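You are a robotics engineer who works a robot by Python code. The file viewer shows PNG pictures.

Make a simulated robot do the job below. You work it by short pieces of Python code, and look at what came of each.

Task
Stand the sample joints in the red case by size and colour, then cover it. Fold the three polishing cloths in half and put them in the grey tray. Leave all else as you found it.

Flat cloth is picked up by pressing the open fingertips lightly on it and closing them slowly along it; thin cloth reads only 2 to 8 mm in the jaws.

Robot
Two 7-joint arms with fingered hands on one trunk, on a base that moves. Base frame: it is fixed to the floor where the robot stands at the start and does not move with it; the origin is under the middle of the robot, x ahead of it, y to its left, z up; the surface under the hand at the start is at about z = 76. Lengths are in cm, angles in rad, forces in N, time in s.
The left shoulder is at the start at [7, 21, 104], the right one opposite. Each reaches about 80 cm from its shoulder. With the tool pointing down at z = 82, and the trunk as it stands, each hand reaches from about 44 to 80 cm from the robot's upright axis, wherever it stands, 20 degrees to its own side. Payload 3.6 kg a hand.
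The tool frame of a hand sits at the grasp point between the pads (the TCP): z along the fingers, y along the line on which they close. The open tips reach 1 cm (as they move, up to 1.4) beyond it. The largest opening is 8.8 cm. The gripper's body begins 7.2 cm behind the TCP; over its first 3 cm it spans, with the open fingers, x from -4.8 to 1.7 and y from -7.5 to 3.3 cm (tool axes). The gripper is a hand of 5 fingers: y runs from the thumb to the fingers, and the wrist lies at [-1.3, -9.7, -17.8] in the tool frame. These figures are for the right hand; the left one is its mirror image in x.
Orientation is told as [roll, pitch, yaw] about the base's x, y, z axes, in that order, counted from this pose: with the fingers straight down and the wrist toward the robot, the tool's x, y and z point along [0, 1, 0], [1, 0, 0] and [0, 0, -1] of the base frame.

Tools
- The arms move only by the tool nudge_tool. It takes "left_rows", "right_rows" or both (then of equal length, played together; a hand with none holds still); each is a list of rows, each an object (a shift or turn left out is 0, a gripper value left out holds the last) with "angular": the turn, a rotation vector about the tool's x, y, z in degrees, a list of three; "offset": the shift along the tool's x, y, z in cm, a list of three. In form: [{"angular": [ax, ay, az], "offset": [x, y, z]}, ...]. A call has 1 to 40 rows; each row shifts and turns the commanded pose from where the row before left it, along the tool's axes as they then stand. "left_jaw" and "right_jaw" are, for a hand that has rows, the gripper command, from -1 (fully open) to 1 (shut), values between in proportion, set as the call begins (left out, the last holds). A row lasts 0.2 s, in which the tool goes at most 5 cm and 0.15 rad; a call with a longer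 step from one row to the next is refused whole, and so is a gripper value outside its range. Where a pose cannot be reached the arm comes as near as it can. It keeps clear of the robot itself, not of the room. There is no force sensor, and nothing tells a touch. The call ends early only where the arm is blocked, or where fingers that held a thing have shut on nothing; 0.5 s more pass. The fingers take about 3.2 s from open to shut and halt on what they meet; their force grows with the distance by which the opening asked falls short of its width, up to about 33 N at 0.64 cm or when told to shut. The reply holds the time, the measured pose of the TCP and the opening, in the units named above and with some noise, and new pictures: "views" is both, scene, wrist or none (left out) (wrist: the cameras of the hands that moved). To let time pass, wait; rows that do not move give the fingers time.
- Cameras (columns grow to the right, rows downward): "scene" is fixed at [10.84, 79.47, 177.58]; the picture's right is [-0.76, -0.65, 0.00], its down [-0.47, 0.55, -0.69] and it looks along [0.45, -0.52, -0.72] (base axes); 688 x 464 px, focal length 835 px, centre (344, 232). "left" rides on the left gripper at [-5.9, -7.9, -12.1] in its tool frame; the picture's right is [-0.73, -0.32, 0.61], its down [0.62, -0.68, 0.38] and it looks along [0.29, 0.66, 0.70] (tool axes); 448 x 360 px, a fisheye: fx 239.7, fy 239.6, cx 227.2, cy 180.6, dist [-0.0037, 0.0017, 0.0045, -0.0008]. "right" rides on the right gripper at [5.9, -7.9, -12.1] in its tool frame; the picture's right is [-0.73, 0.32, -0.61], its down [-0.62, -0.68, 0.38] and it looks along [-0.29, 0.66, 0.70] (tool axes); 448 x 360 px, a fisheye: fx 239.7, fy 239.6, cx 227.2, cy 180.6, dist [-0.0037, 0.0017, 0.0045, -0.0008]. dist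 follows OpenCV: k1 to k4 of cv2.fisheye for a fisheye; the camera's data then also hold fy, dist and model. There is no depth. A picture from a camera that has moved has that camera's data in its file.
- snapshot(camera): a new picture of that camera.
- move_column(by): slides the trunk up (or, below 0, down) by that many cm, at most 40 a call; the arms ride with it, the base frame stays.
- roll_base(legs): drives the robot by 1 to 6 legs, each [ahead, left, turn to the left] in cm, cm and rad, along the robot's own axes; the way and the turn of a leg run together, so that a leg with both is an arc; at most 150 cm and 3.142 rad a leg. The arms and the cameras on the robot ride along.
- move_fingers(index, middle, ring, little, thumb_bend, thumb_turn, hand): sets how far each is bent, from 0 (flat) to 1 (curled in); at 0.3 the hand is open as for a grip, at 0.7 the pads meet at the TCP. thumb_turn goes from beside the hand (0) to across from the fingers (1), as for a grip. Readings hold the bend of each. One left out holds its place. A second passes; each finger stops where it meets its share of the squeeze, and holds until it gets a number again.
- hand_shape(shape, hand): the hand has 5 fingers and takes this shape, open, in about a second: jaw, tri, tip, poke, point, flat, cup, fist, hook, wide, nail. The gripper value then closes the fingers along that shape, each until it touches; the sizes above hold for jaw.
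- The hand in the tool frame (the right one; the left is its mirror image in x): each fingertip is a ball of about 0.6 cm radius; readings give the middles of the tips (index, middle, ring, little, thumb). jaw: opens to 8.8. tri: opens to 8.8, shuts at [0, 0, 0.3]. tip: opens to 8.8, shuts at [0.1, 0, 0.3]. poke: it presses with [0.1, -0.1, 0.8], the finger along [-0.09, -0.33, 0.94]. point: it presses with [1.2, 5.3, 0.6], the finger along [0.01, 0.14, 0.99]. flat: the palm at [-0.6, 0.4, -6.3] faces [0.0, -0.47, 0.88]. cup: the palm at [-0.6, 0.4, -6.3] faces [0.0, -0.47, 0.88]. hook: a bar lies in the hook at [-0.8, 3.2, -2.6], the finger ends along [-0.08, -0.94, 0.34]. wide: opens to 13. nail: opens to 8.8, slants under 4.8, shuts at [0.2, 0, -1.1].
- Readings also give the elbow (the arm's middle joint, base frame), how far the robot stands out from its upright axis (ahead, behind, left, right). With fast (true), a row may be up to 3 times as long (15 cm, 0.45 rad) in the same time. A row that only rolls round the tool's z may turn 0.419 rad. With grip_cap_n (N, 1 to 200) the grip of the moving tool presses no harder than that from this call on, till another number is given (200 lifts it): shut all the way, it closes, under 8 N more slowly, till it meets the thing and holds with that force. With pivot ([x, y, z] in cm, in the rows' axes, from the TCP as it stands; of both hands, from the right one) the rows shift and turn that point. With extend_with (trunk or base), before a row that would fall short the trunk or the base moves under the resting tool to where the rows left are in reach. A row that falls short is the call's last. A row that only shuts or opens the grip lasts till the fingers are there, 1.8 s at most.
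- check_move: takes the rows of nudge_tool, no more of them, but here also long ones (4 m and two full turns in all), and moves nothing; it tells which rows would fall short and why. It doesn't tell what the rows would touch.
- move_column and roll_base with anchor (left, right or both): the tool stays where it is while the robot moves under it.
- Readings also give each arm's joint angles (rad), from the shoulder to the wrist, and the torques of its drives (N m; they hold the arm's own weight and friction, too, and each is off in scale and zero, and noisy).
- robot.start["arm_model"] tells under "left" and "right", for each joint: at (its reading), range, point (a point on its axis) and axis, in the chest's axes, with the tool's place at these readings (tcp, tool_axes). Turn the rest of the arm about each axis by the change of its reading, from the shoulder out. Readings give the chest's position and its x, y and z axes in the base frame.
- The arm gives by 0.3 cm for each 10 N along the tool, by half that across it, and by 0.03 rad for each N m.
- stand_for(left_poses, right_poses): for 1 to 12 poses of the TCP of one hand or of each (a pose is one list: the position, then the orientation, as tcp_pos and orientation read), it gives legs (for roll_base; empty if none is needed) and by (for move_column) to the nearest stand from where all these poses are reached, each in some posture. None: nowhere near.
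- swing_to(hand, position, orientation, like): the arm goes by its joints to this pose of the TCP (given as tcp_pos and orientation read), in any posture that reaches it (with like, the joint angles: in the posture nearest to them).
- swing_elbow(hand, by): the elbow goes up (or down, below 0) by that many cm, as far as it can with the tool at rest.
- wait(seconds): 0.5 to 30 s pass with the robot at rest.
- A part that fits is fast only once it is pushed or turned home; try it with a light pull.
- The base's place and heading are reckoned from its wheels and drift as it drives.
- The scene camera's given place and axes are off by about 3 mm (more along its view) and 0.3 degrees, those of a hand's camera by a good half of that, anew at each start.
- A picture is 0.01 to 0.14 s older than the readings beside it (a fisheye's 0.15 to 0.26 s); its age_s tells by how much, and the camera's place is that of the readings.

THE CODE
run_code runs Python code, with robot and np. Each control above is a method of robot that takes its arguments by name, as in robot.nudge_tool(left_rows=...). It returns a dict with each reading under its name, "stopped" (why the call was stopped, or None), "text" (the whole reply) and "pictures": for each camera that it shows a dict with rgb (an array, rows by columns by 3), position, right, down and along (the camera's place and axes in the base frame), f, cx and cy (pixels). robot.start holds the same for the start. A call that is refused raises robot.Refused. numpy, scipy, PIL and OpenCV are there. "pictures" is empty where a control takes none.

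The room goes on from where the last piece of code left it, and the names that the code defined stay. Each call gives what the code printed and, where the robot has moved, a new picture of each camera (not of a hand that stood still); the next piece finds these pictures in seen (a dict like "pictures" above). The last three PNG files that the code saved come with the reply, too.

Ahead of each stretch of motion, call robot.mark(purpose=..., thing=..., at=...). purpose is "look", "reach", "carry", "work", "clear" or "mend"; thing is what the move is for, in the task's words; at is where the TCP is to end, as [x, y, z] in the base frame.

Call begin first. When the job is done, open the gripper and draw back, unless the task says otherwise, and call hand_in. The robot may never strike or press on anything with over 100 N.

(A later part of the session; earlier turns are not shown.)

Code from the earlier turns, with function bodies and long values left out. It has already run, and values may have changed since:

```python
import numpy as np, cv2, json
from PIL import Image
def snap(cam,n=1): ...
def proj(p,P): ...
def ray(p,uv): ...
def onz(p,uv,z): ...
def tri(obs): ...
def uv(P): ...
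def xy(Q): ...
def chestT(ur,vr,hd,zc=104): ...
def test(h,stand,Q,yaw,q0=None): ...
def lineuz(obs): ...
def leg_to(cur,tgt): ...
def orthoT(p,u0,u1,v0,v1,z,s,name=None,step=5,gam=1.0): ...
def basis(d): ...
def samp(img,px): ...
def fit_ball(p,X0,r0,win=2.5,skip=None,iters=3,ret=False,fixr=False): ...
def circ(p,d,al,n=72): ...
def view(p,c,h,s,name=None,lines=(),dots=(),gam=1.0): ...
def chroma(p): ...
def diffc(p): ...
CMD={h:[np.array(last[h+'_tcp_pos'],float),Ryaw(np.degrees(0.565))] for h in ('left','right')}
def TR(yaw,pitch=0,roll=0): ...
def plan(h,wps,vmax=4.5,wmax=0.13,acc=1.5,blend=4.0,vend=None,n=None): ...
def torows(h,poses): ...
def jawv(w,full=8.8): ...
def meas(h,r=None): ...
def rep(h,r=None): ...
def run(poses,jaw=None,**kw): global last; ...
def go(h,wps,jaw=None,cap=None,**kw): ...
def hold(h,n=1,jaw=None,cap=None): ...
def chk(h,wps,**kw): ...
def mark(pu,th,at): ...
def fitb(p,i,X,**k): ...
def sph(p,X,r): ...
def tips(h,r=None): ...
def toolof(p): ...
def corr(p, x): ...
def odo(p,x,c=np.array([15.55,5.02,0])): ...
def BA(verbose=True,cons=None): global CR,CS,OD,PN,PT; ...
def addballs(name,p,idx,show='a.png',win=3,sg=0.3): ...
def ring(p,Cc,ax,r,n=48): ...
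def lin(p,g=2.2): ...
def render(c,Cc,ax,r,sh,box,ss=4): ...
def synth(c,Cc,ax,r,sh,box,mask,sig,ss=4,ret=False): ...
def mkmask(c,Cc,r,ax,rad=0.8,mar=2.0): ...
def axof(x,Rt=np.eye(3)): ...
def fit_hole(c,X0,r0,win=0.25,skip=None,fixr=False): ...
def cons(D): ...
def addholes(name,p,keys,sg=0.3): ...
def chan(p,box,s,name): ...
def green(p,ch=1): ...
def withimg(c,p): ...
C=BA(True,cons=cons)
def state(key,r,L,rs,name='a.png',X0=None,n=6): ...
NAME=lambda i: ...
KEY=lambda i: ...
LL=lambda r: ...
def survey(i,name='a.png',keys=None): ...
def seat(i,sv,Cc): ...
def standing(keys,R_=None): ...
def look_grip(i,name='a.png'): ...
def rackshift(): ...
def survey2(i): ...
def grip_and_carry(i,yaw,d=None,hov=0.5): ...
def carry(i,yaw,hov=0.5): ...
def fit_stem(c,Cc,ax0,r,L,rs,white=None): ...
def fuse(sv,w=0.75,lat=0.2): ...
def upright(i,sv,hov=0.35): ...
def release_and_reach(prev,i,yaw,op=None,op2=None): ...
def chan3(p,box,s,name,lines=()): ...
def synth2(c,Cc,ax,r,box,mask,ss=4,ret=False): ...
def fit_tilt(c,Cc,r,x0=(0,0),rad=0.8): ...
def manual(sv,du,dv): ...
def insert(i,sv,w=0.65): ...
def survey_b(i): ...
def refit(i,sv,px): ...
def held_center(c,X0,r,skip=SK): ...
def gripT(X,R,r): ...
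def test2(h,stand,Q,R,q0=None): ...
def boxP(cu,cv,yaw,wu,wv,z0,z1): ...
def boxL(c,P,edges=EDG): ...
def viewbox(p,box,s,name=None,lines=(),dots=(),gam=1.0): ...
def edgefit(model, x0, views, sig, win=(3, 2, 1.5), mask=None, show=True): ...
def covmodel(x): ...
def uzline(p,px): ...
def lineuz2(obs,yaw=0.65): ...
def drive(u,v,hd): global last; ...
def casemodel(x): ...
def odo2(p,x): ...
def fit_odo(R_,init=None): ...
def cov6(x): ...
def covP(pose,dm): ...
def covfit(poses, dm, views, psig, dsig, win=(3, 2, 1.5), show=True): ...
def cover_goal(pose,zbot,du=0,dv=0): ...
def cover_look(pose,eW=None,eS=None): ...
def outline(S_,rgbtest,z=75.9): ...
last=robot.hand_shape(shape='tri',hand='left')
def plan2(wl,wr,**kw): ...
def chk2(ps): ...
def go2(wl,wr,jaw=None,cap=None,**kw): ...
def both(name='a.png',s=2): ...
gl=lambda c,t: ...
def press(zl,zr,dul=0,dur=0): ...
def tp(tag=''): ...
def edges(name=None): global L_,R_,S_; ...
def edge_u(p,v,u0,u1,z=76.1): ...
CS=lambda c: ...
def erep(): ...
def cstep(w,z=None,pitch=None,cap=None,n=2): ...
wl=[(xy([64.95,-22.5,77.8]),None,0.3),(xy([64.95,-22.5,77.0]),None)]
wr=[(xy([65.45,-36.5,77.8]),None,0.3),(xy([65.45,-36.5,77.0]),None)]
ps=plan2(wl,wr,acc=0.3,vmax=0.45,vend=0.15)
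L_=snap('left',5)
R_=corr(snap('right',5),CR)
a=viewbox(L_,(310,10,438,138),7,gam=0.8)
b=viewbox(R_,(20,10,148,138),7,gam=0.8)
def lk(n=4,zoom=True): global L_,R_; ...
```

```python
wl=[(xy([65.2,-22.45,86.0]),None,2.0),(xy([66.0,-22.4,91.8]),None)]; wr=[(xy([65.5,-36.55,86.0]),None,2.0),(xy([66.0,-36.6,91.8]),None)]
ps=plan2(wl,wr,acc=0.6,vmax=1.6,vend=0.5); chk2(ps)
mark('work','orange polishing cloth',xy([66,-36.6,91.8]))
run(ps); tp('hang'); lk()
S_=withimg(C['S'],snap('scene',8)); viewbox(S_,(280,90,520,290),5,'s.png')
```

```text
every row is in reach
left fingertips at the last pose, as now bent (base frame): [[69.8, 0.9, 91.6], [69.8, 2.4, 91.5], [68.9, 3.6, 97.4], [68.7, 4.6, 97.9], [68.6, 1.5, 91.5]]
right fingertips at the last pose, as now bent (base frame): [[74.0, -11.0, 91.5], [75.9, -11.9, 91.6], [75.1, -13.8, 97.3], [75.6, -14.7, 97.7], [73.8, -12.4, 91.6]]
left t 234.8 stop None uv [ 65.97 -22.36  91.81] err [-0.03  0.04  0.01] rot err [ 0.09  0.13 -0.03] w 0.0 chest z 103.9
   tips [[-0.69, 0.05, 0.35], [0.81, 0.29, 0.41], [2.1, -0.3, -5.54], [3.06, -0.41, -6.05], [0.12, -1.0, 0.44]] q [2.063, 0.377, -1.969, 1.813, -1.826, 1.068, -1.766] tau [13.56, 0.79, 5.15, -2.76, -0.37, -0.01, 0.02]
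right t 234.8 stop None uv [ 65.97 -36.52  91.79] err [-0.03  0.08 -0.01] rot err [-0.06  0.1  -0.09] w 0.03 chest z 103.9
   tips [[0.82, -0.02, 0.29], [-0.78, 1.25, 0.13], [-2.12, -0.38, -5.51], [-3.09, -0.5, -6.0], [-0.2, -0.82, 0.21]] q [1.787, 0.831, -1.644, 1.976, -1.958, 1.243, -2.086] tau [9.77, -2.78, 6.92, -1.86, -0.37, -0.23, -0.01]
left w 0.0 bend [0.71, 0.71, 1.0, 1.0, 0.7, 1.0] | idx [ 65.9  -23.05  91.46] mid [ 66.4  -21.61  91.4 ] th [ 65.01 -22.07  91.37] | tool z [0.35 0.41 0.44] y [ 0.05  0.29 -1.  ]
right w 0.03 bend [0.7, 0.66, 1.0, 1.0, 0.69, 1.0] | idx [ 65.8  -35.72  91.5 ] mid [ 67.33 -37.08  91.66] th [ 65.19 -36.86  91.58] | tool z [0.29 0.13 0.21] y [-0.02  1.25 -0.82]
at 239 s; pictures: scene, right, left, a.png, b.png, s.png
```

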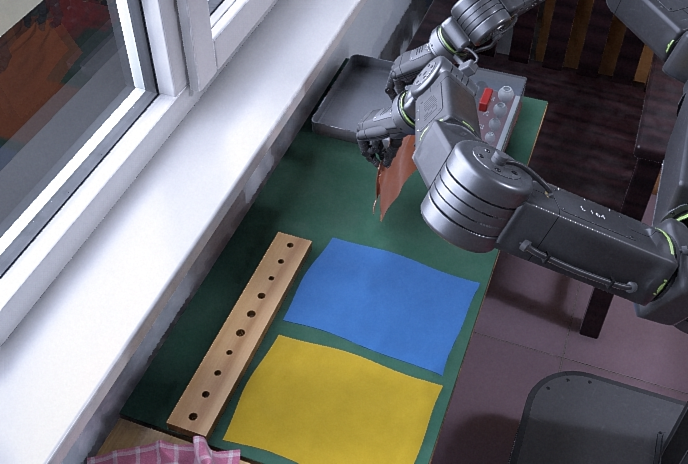

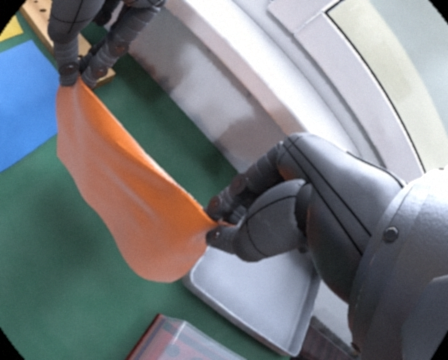

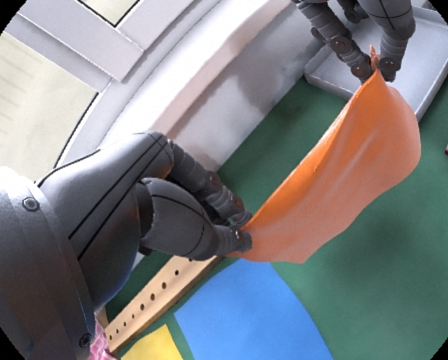

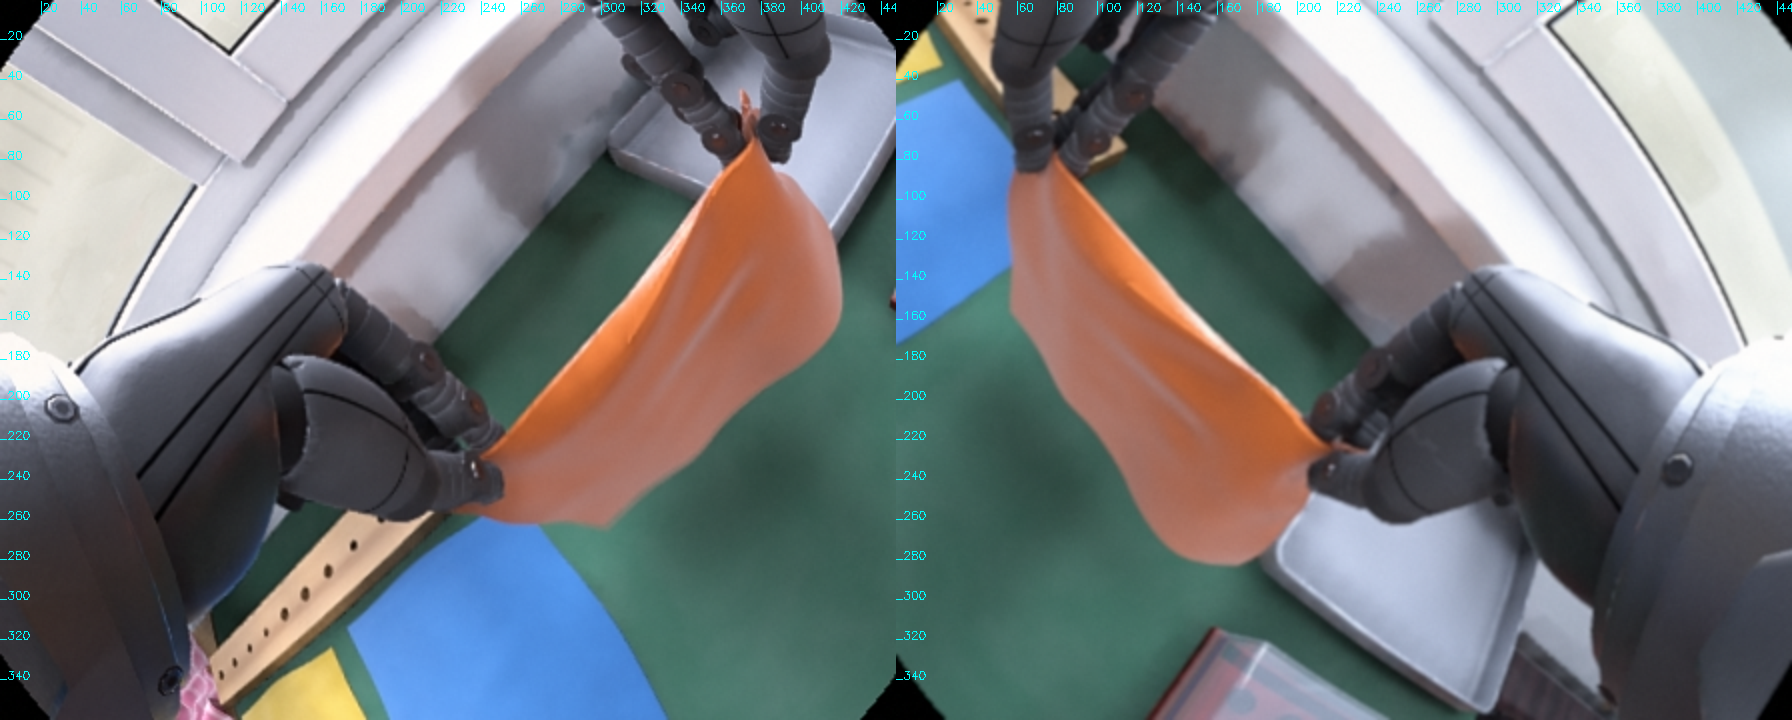

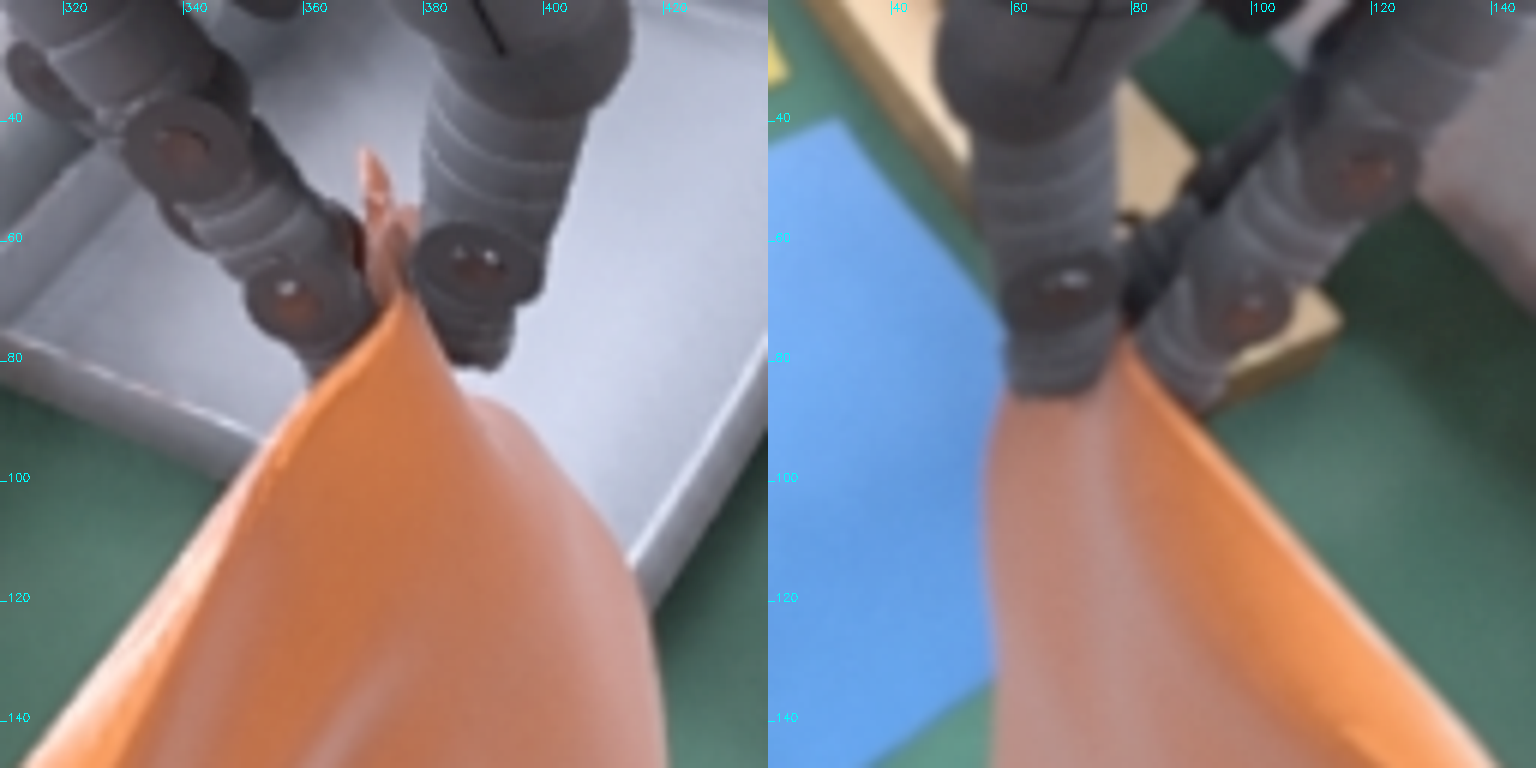

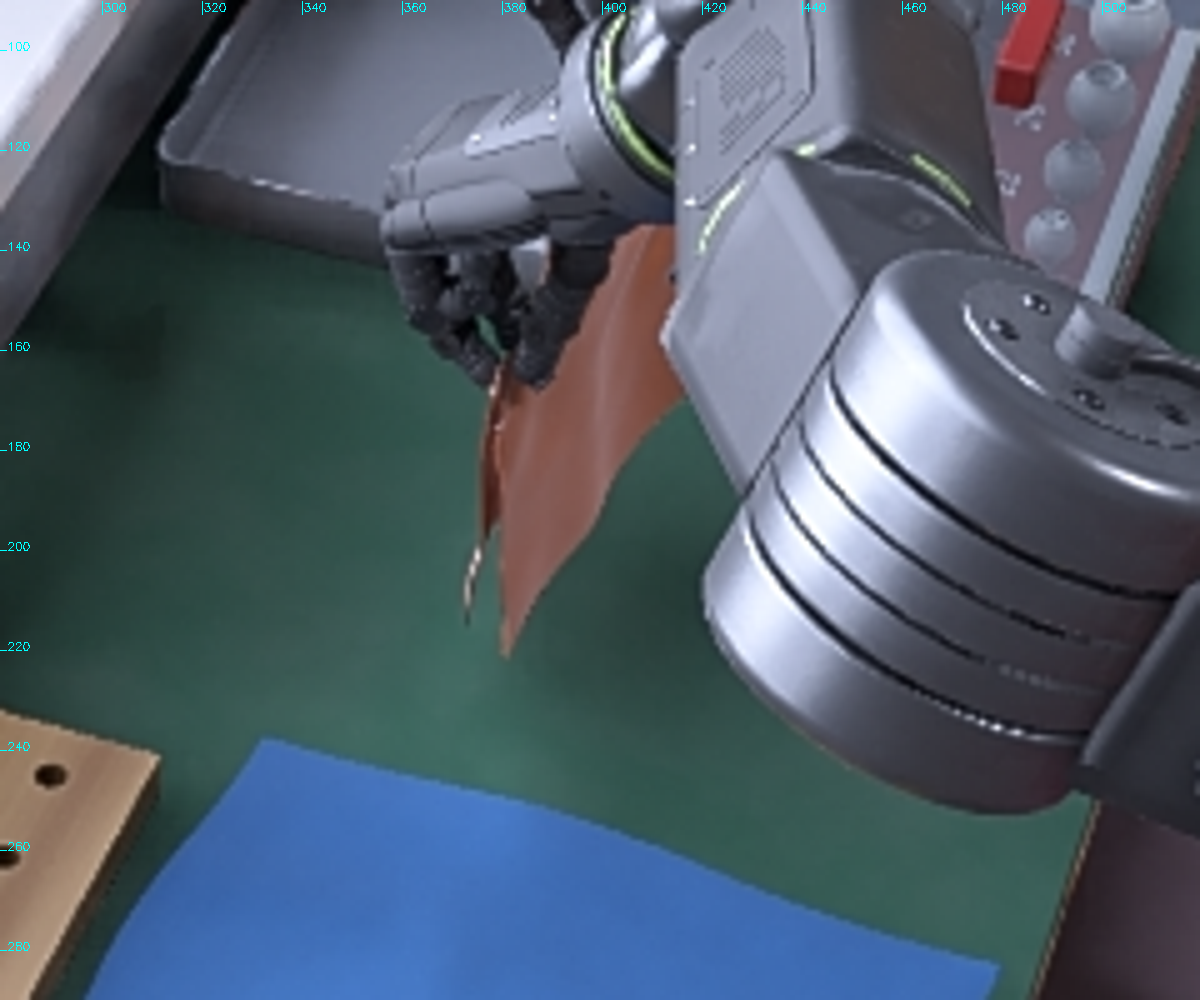

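```python
X,r=tri([(L_,(303,263)),(S_,(380.5,222)),(R_,(57,157))]); print('near-left corner',uv(X),r)
def onv(p,q,v):
    d=uv(ray(p,q)); o=uv(p['position']); return o+d*(v-o[1])/d[1]
print('far-left corner if same v',onv(S_,(373,215.5),uv(X)[1]))
LAY=[(69.0,91.8,0),(69.6,88.4,-3),(74.0,85.3,-7),(78.0,81.3,-10),(80.5,78.0,-10),(80.5,81.3,-10),(74,85,-5)]
for st in [(18,-42,20),(20,-42,20),(20,-44,20),(22,-44,20),(20,-44,15)]:
    print('stand',st)
    for h,v,yw in (('left',-46.8,-10),('right',-61.0,10)):
        q=last[h+'_joint angles']
        for (u,z,pt) in LAY:
            r=test2(h,st,[u,v,z],TR(yw,pt),q)
            print('  ',h,u,z,r)
        
    break
```

```text
near-left corner [ 65.48 -21.54  78.47] [array([ 1.7, -1.2]), array([-0.1,  0.2]), array([-0.8, -1.6])]
far-left corner if same v [ 66.81 -21.54  79.57]
stand (18, -42, 20)
   left 69.0 91.8 (array([ 2.13,  0.2 , -2.01,  1.79, -1.77,  1.04, -1.63]), np.float64(3.421715654436138e-06), np.float64(0.3746851424479567))
   left 69.6 88.4 (array([ 2.05,  0.2 , -2.04,  1.82, -1.95,  1.03, -1.52]), np.float64(1.5127962388159818e-06), np.float64(0.3812796311720448))
   left 74.0 85.3 (array([ 1.9 ,  0.19, -2.03,  1.69, -2.13,  1.01, -1.53]), np.float64(6.812017959039449e-07), np.float64(0.4030923073156556))
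   left 78.0 81.3 (array([ 1.74,  0.18, -2.01,  1.53, -2.29,  0.97, -1.57]), np.float64(1.278776895629047e-05), np.float64(0.44713684117609753))
   left 80.5 78.0 (array([ 1.62,  0.15, -1.99,  1.38, -2.34,  0.91, -1.64]), np.float64(3.1177408145066385e-05), np.float64(0.5046494895947732))
   left 80.5 81.3 (array([ 1.7 ,  0.16, -1.98,  1.41, -2.26,  0.93, -1.67]), np.float64(2.061370150499004e-05), np.float64(0.4883788900189755))
   left 74 85 (array([ 1.89,  0.19, -2.03,  1.67, -2.08,  1.01, -1.58]), np.float64(6.525133989433627e-07), np.float64(0.40813263131423905))
   right 69.0 91.8 (array([ 1.98,  1.  , -1.87,  2.08, -1.89,  1.12, -2.14]), np.float64(4.019030282452011e-05), np.float64(0.29813681898442446))
   right 69.6 88.4 (array([ 1.84,  1.03, -1.83,  2.11, -2.07,  1.07, -2.07]), np.float64(1.9443513273237992e-05), np.float64(0.3404349734098895))
   right 74.0 85.3 (array([ 1.68,  0.97, -1.77,  1.97, -2.22,  0.97, -2.07]), np.float64(2.9268757550766155e-06), np.float64(0.4414158071730563))
   right 78.0 81.3 (array([ 1.53,  0.9 , -1.74,  1.81, -2.36,  0.86, -2.07]), np.float64(7.147732861569791e-07), np.float64(0.506675452509175))
   right 80.5 78.0 (array([ 1.46,  0.83, -1.73,  1.66, -2.39,  0.78, -2.09]), np.float64(2.4904916737088165e-06), np.float64(0.4770845739090044))
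   right 80.5 81.3 (array([ 1.54,  0.84, -1.74,  1.69, -2.3 ,  0.81, -2.12]), np.float64(2.333726105252819e-09), np.float64(0.5594391091490505))
   right 74 85 (array([ 1.69,  0.96, -1.79,  1.95, -2.17,  0.98, -2.1 ]), np.float64(5.350041482998496e-06), np.float64(0.43621907515102365))
at 239 s; pictures: none, as the robot has not moved
```

```python
for st in [(15.5,-42,20)]:
    for h,v,yw in (('left',-46.8,-10),('right',-61.0,10)):
        for (u,z,pt) in LAY[::2]:
            print(h,u,z,test2(h,st,[u,v,z],TR(yw,pt),last[h+'_joint angles']))
print(last['right_elbow'],uv(last['right_elbow']),uv(last['left_elbow']))
mark('carry','orange polishing cloth',xy([69.3,-55.8,91.8]))
drive(15.5,-42,20); tp('at tray'); lk(zoom=False)
S_=withimg(C['S'],snap('scene',4)); viewbox(S_,(280,0,560,200),5,'s.png')
```

```text
left 69.0 91.8 (array([ 2.08,  0.2 , -2.  ,  1.69, -1.76,  1.03, -1.72]), np.float64(2.394658801551279e-06), np.float64(0.3805421151128394))
left 74.0 85.3 (array([ 1.86,  0.19, -2.01,  1.58, -2.11,  0.99, -1.63]), np.float64(2.896316025660591e-06), np.float64(0.4277226271664596))
left 80.5 78.0 (array([ 1.59,  0.11, -1.96,  1.24, -2.29,  0.86, -1.75]), np.float64(3.784990118866148e-05), np.float64(0.5143462789060564))
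left 74 85 (array([ 1.85,  0.18, -2.  ,  1.55, -2.06,  0.98, -1.68]), np.float64(2.636495838020023e-06), np.float64(0.43016198182086285))
right 69.0 91.8 (array([ 1.96,  0.95, -1.87,  1.98, -1.87,  1.09, -2.19]), np.float64(3.990779041036429e-05), np.float64(0.3254444487014754))
right 74.0 85.3 (array([ 1.67,  0.92, -1.77,  1.86, -2.18,  0.94, -2.13]), np.float64(4.168836387610636e-06), np.float64(0.47836759101315907))
right 80.5 78.0 (array([ 1.47,  0.76, -1.75,  1.53, -2.32,  0.73, -2.15]), np.float64(1.7111504203189177e-07), np.float64(0.5447024194838672))
right 74 85 (array([ 1.68,  0.9 , -1.79,  1.84, -2.13,  0.94, -2.15]), np.float64(6.6935628012530916e-06), np.float64(0.4713846185994126))
[61.2, -46.49, 108.6] [ 41.61 -64.62 108.6 ] [ 45.74   6.98 116.9 ]
leg [  3.38 -19.19   0.  ]
left t 241.0 stop None uv [ 69.2  -41.13  91.8 ] err [-0.42 -0.01  0.  ] rot err [ 0.09  0.13 -0.15] w 0.0 chest z 103.9
   tips [[-0.69, 0.05, 0.35], [0.81, 0.29, 0.41], [2.1, -0.3, -5.54], [3.06, -0.41, -6.05], [0.12, -1.0, 0.44]] q [2.063, 0.377, -1.969, 1.813, -1.826, 1.068, -1.766] tau [13.78, 1.06, 4.93, -2.41, -0.48, -0.01, 0.07]
right t 241.0 stop None uv [ 69.24 -55.34  91.73] err [-0.49 -0.03 -0.07] rot err [-0.06  0.1  -0.38] w 0.03 chest z 103.9
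   tips [[0.82, -0.02, 0.29], [-0.78, 1.25, 0.13], [-2.12, -0.38, -5.51], [-3.09, -0.5, -6.0], [-0.2, -0.82, 0.21]] q [1.785, 0.833, -1.644, 1.977, -1.958, 1.243, -2.086] tau [9.76, -1.67, 6.65, -1.35, -0.48, -0.27, 0.02]
stand [ 15.78 -41.95   0.  ] 20.22541016811806 None
left w 0.0 bend [0.71, 0.71, 1.0, 1.0, 0.7, 1.0] | idx [ 69.13 -41.81  91.45] mid [ 69.62 -40.38  91.39] th [ 68.23 -40.84  91.36] | tool z [0.35 0.41 0.44] y [ 0.05  0.29 -1.  ]
right w 0.03 bend [0.7, 0.66, 1.0, 1.0, 0.69, 1.0] | idx [ 69.07 -54.53  91.44] mid [ 70.61 -55.89  91.6 ] th [ 68.47 -55.68  91.52] | tool z [0.29 0.13 0.21] y [-0.02  1.25 -0.82]
at 244 s; pictures: scene, right, left, a.png, s.png
```

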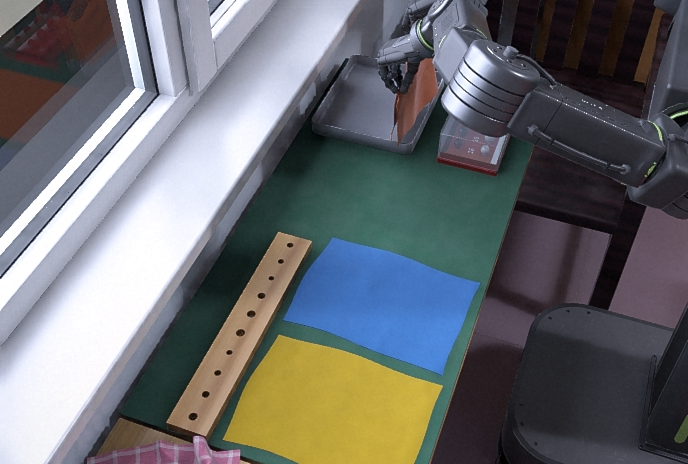

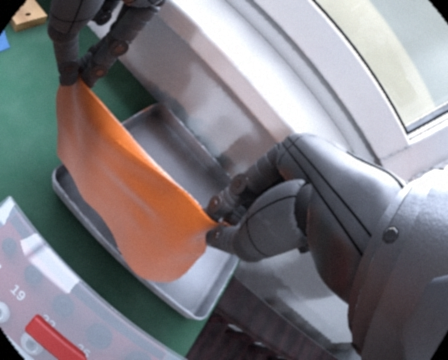

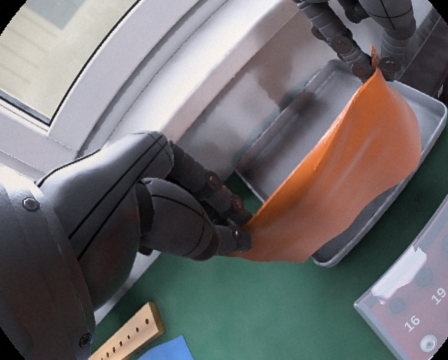

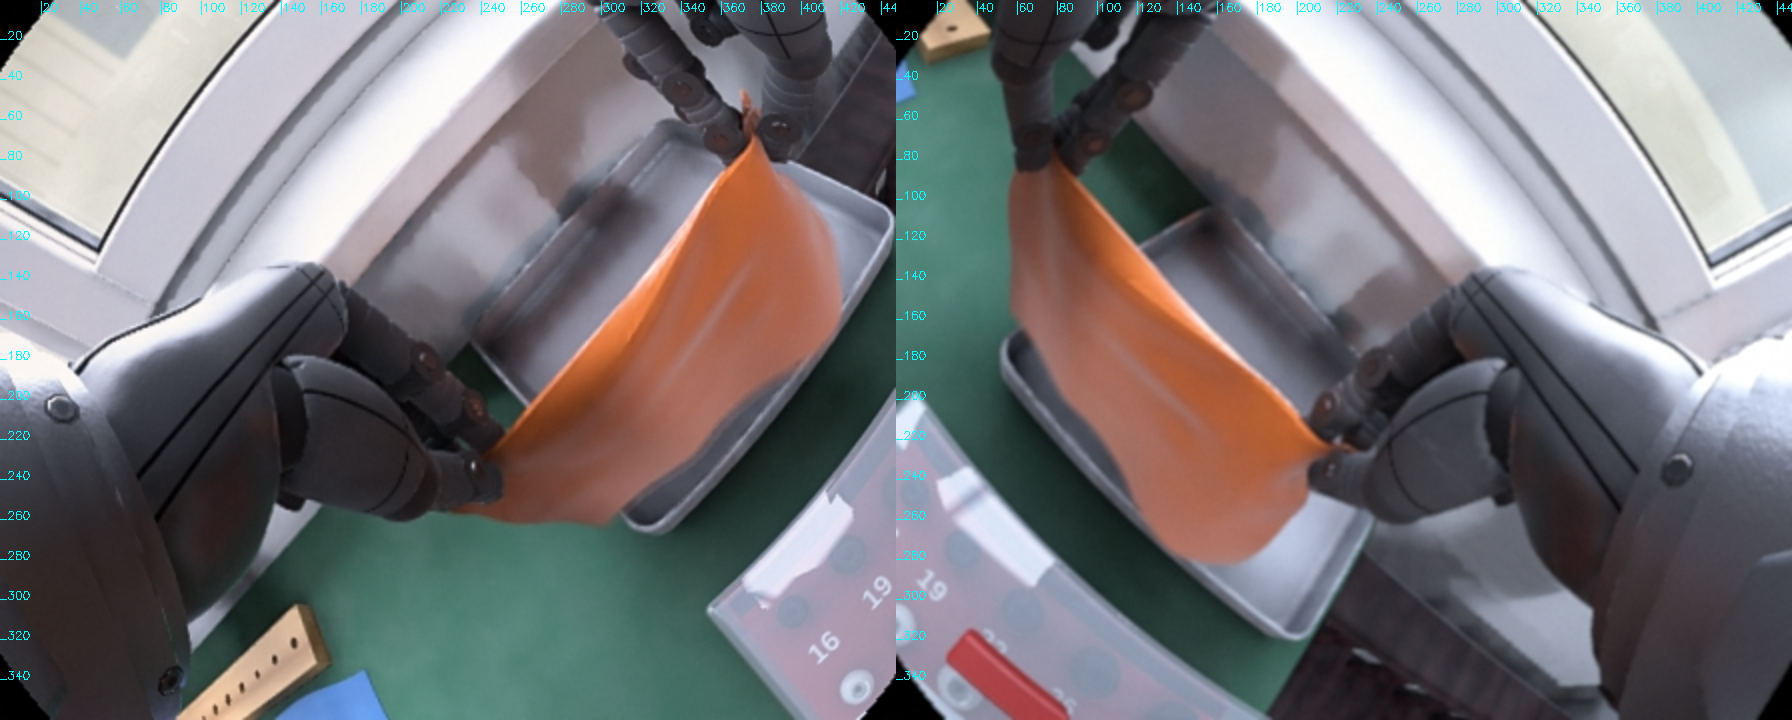

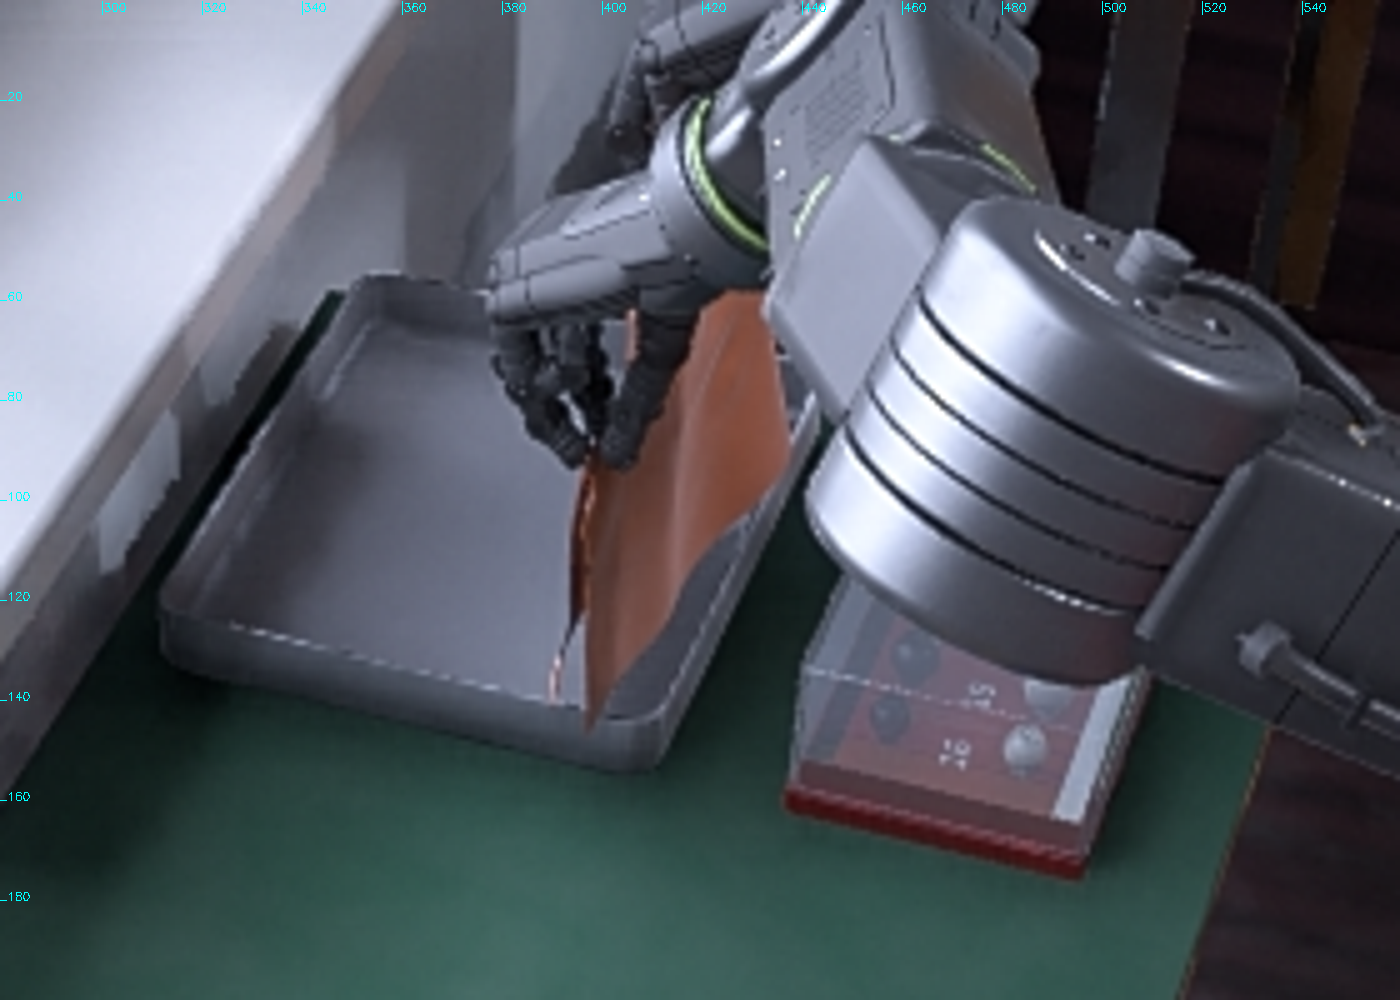

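```python
for h in CMD: CMD[h]=list(meas(h))
def drive(u,v,hd):
    global last
    old=last; tg=xy([u,v,0]); leg=leg_to(old['robot x, y, heading'],(tg[0],tg[1],np.radians(hd))); print('leg',np.round(leg,2))
    last=robot.roll_base(legs=[leg]); b=last['robot x, y, heading']
    for h in CMD:
        CMD[h]=list(meas(h)); rep(h)
    print('stand',uv([b[0],b[1],0]),np.degrees(b[2]),last['stopped'])
def rectT(u0,u1,v0,v1,z,n=12):
    t=np.linspace(0,1,n); P=np.r_[np.c_[u0+(u1-u0)*t,v0+0*t],np.c_[u1+0*t,v0+(v1-v0)*t],np.c_[u1+(u0-u1)*t,v1+0*t],np.c_[u0+0*t,v1+(v0-v1)*t]]
    return xy(np.c_[P,np.full(len(P),z)])
RIM=rectT(66.9,86.8,-42.0,-65.8,78.5)
sill=lambda z:xy(np.c_[np.full(30,84.7),np.linspace(-80,-20,30),np.full(30,z)])
Image.fromarray(np.hstack([viewbox(p,(0,0,448,360),2,lines=[proj(p,RIM),(proj(p,sill(89.8)),(255,0,0)),(proj(p,sill(92)),(0,0,255))]) for p in (L_,R_)])).save('a.png')
# hand silhouette in the scene picture
for q in [(377.5,55),(379,50),(392,42),(409,35),(378,70),(385,85),(395,93)]:
    print(q,[np.round(onv(S_,q,v)-uv(meas('left')[0]),1) for v in (-42,-39.5,-37.5)])
```

```text
(377.5, 55) [array([ 4.6, -0.9,  4.6]), array([3.7, 1.6, 6.3]), array([3.1, 3.6, 7.8])]
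(379, 50) [array([ 4.3, -0.9,  5.6]), array([3.5, 1.6, 7.4]), array([2.9, 3.6, 8.8])]
(392, 42) [array([ 2.1, -0.9,  7.7]), array([1.4, 1.6, 9.4]), array([ 0.7,  3.6, 10.8])]
(409, 35) [array([-0.7, -0.9,  9.7]), array([-1.4,  1.6, 11.4]), array([-2. ,  3.6, 12.7])]
(378, 70) [array([ 4.4, -0.9,  1.5]), array([3.6, 1.6, 3.4]), array([2.9, 3.6, 4.9])]
(385, 85) [array([ 3. , -0.9, -1.2]), array([2.2, 1.6, 0.7]), array([1.6, 3.6, 2.2])]
(395, 93) [array([ 1.1, -0.9, -2.4]), array([ 0.4,  1.6, -0.5]), array([-0.2,  3.6,  1.1])]
at 244 s; pictures: a.png
```

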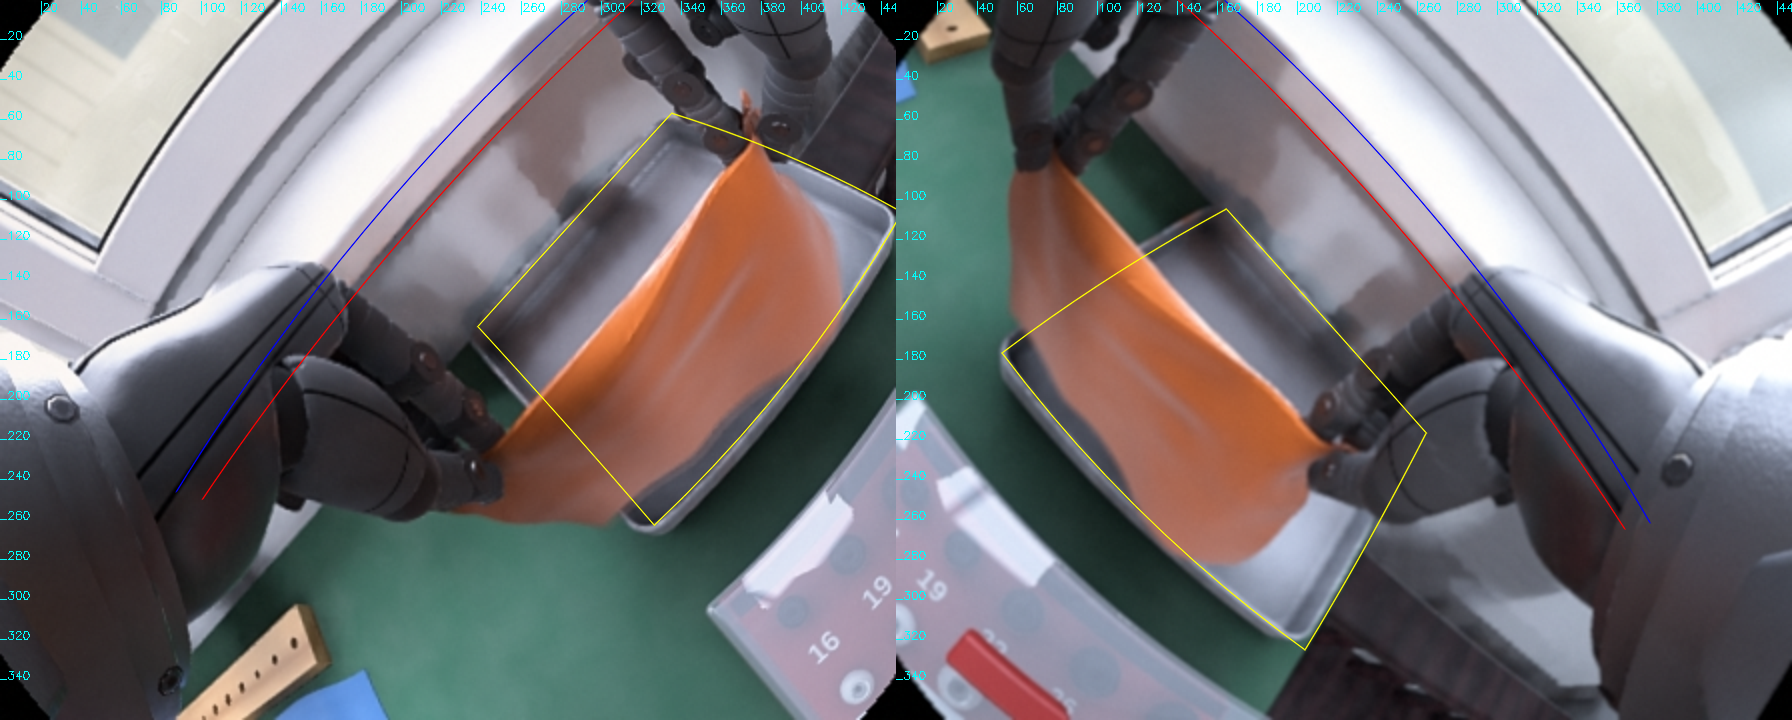

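```python
VL,VR=-46.5,-60.7
def W(h,pts):
    v,yw=(VL,-10) if h=='left' else (VR,10)
    return [(xy([p[0],v+(p[4] if len(p)>4 else 0),p[1]]),TR(yw,p[2]),p[3]) for p in pts]
pts=[(69.3,93.0,0,1.5,4.0),(69.2,92.6,0,2.0,0),(69.3,88.8,-2,1.5),(72.3,86.6,-5,1)]
ps=plan2(W('left',pts),W('right',pts),acc=0.4,vmax=1.2,vend=0.4); print(len(ps['left'])); chk2(ps)
mark('carry','orange polishing cloth',xy([80.5,VR,77.9]))
run(ps); tp('touch'); lk(zoom=False)
S_=withimg(C['S'],snap('scene',4)); viewbox(S_,(280,0,560,200),5,'s.png')
```

```text
13
every row is in reach
left fingertips at the last pose, as now bent (base frame): [[84.0, -19.5, 86.4], [83.9, -18.0, 86.3], [82.6, -16.9, 92.1], [82.3, -16.0, 92.6], [82.8, -18.9, 86.2]]
right fingertips at the last pose, as now bent (base frame): [[88.2, -31.4, 86.3], [90.0, -32.3, 86.5], [88.9, -34.5, 92.1], [89.3, -35.4, 92.5], [88.0, -32.8, 86.4]]
left t 251.6 stop None uv [ 72.25 -46.36  86.66] err [-0.05  0.14  0.06] rot err [-0.12 -0.    0.07] w 0.0 chest z 103.92
   tips [[-0.69, 0.05, 0.35], [0.81, 0.29, 0.41], [2.1, -0.3, -5.54], [3.06, -0.41, -6.05], [0.12, -1.0, 0.44]] q [1.93, 0.194, -2.014, 1.656, -2.032, 1.004, -1.618] tau [14.55, 1.77, 4.72, -2.16, -0.46, 0.0, 0.03]
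right t 251.6 stop None uv [ 72.2  -60.59  86.59] err [-0.1   0.11 -0.01] rot err [-0.11 -0.04  0.18] w 0.03 chest z 103.92
   tips [[0.86, 0.14, 0.28], [-0.78, 1.25, 0.13], [-2.12, -0.38, -5.51], [-3.09, -0.5, -6.0], [-0.18, -0.69, 0.21]] q [1.703, 0.96, -1.745, 1.946, -2.131, 1.014, -2.136] tau [9.32, -2.48, 6.86, -1.04, -0.55, -0.27, 0.02]
left w 0.0 bend [0.71, 0.71, 1.0, 1.0, 0.7, 1.0] | idx [ 72.21 -47.05  86.32] mid [ 72.71 -45.62  86.28] th [ 71.33 -46.08  86.13] | tool z [0.35 0.41 0.44] y [ 0.05  0.29 -1.  ]
right w 0.03 bend [0.7, 0.66, 1.0, 1.0, 0.69, 1.0] | idx [ 72.21 -59.71  86.32] mid [ 73.58 -61.13  86.57] th [ 71.58 -60.88  86.32] | tool z [0.28 0.13 0.21] y [ 0.14  1.25 -0.69]
at 255 s; pictures: scene, right, left, a.png, s.png
```

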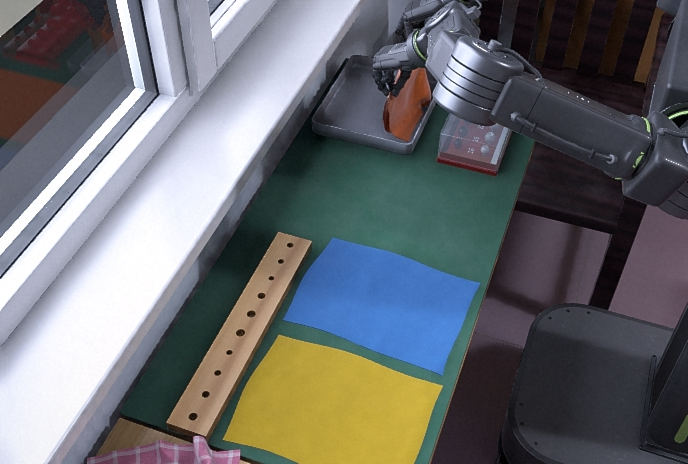

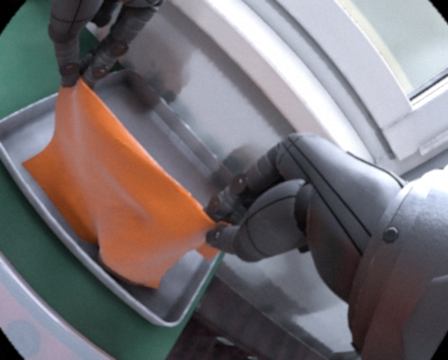

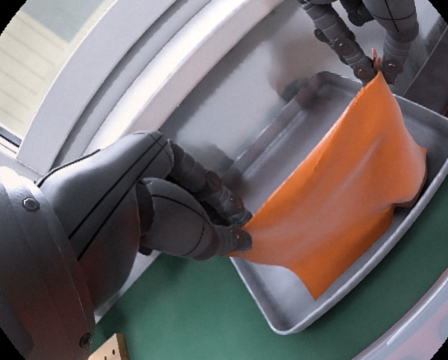

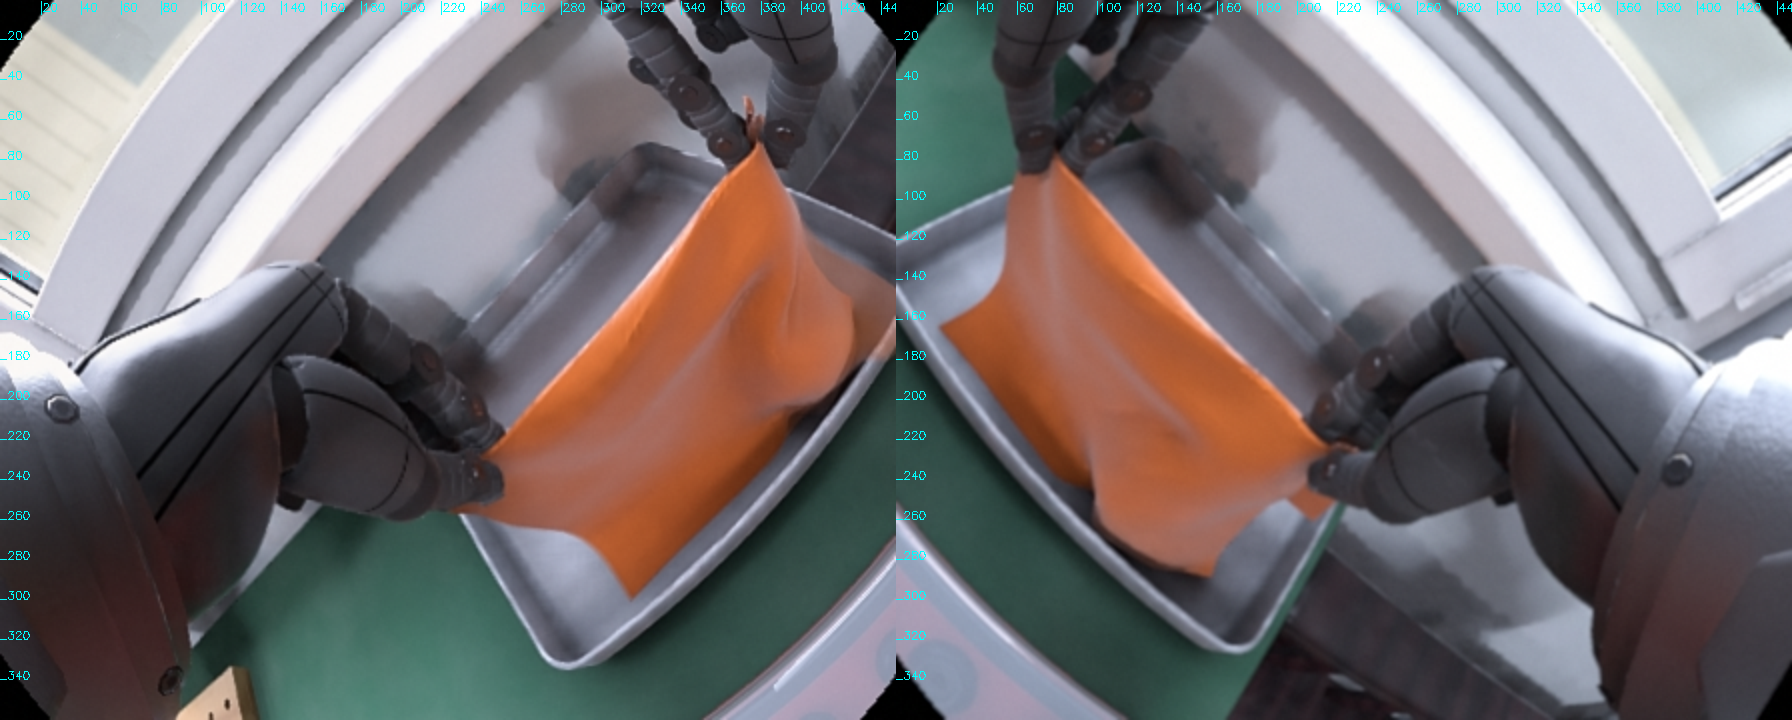

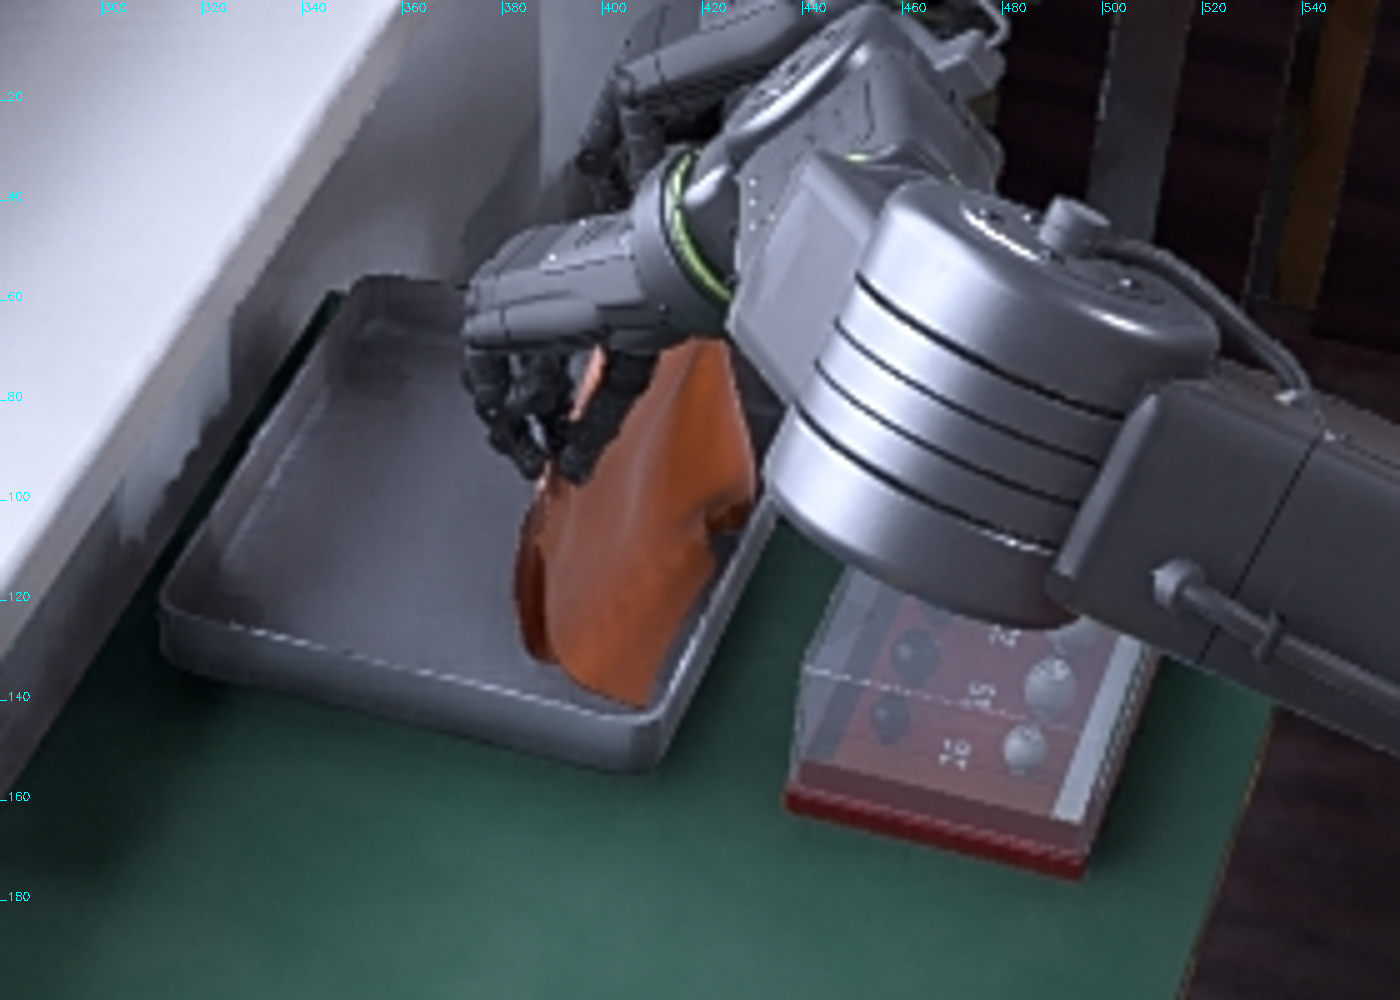

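```python
L_=snap('left',6); R_=corr(snap('right',6),CR)
for nm,q in [('far-right corner',(207,260)),('near-right corner',(158,288)),('near-left',(22,163)),('near mid',(95,243))]:
    print(nm,[uv(onz(R_,q,z)) for z in (76.3,78,80)])
print('near-left L',uv(onz(L_,(315,300),76.3)))
print('far-left S',uv(onz(S_,(390,133),76.3)),'near-left S',uv(onz(S_,(408,142),76.3)))
a=viewbox(R_,(80,170,260,350),5,gam=0.8); b=viewbox(L_,(268,60,448,240),5,gam=0.8)
Image.fromarray(np.hstack([a,b])).save('a.png')
```

```text
far-right corner [array([ 76.23, -65.48,  76.3 ]), array([ 75.14, -64.77,  78.  ]), array([ 73.86, -63.92,  80.  ])]
near-right corner [array([ 69.95, -62.74,  76.3 ]), array([ 69.36, -62.24,  78.  ]), array([ 68.66, -61.65,  80.  ])]
near-left [array([ 68.19, -45.32,  76.3 ]), array([ 67.74, -46.19,  78.  ]), array([ 67.2 , -47.22,  80.  ])]
near mid [array([ 68.89, -55.62,  76.3 ]), array([ 68.38, -55.69,  78.  ]), array([ 67.78, -55.76,  80.  ])]
near-left L [ 67.99 -44.9   76.3 ]
far-left S [ 72.16 -46.57  76.3 ] near-left S [ 68.17 -45.29  76.3 ]
at 260 s; pictures: a.png
```

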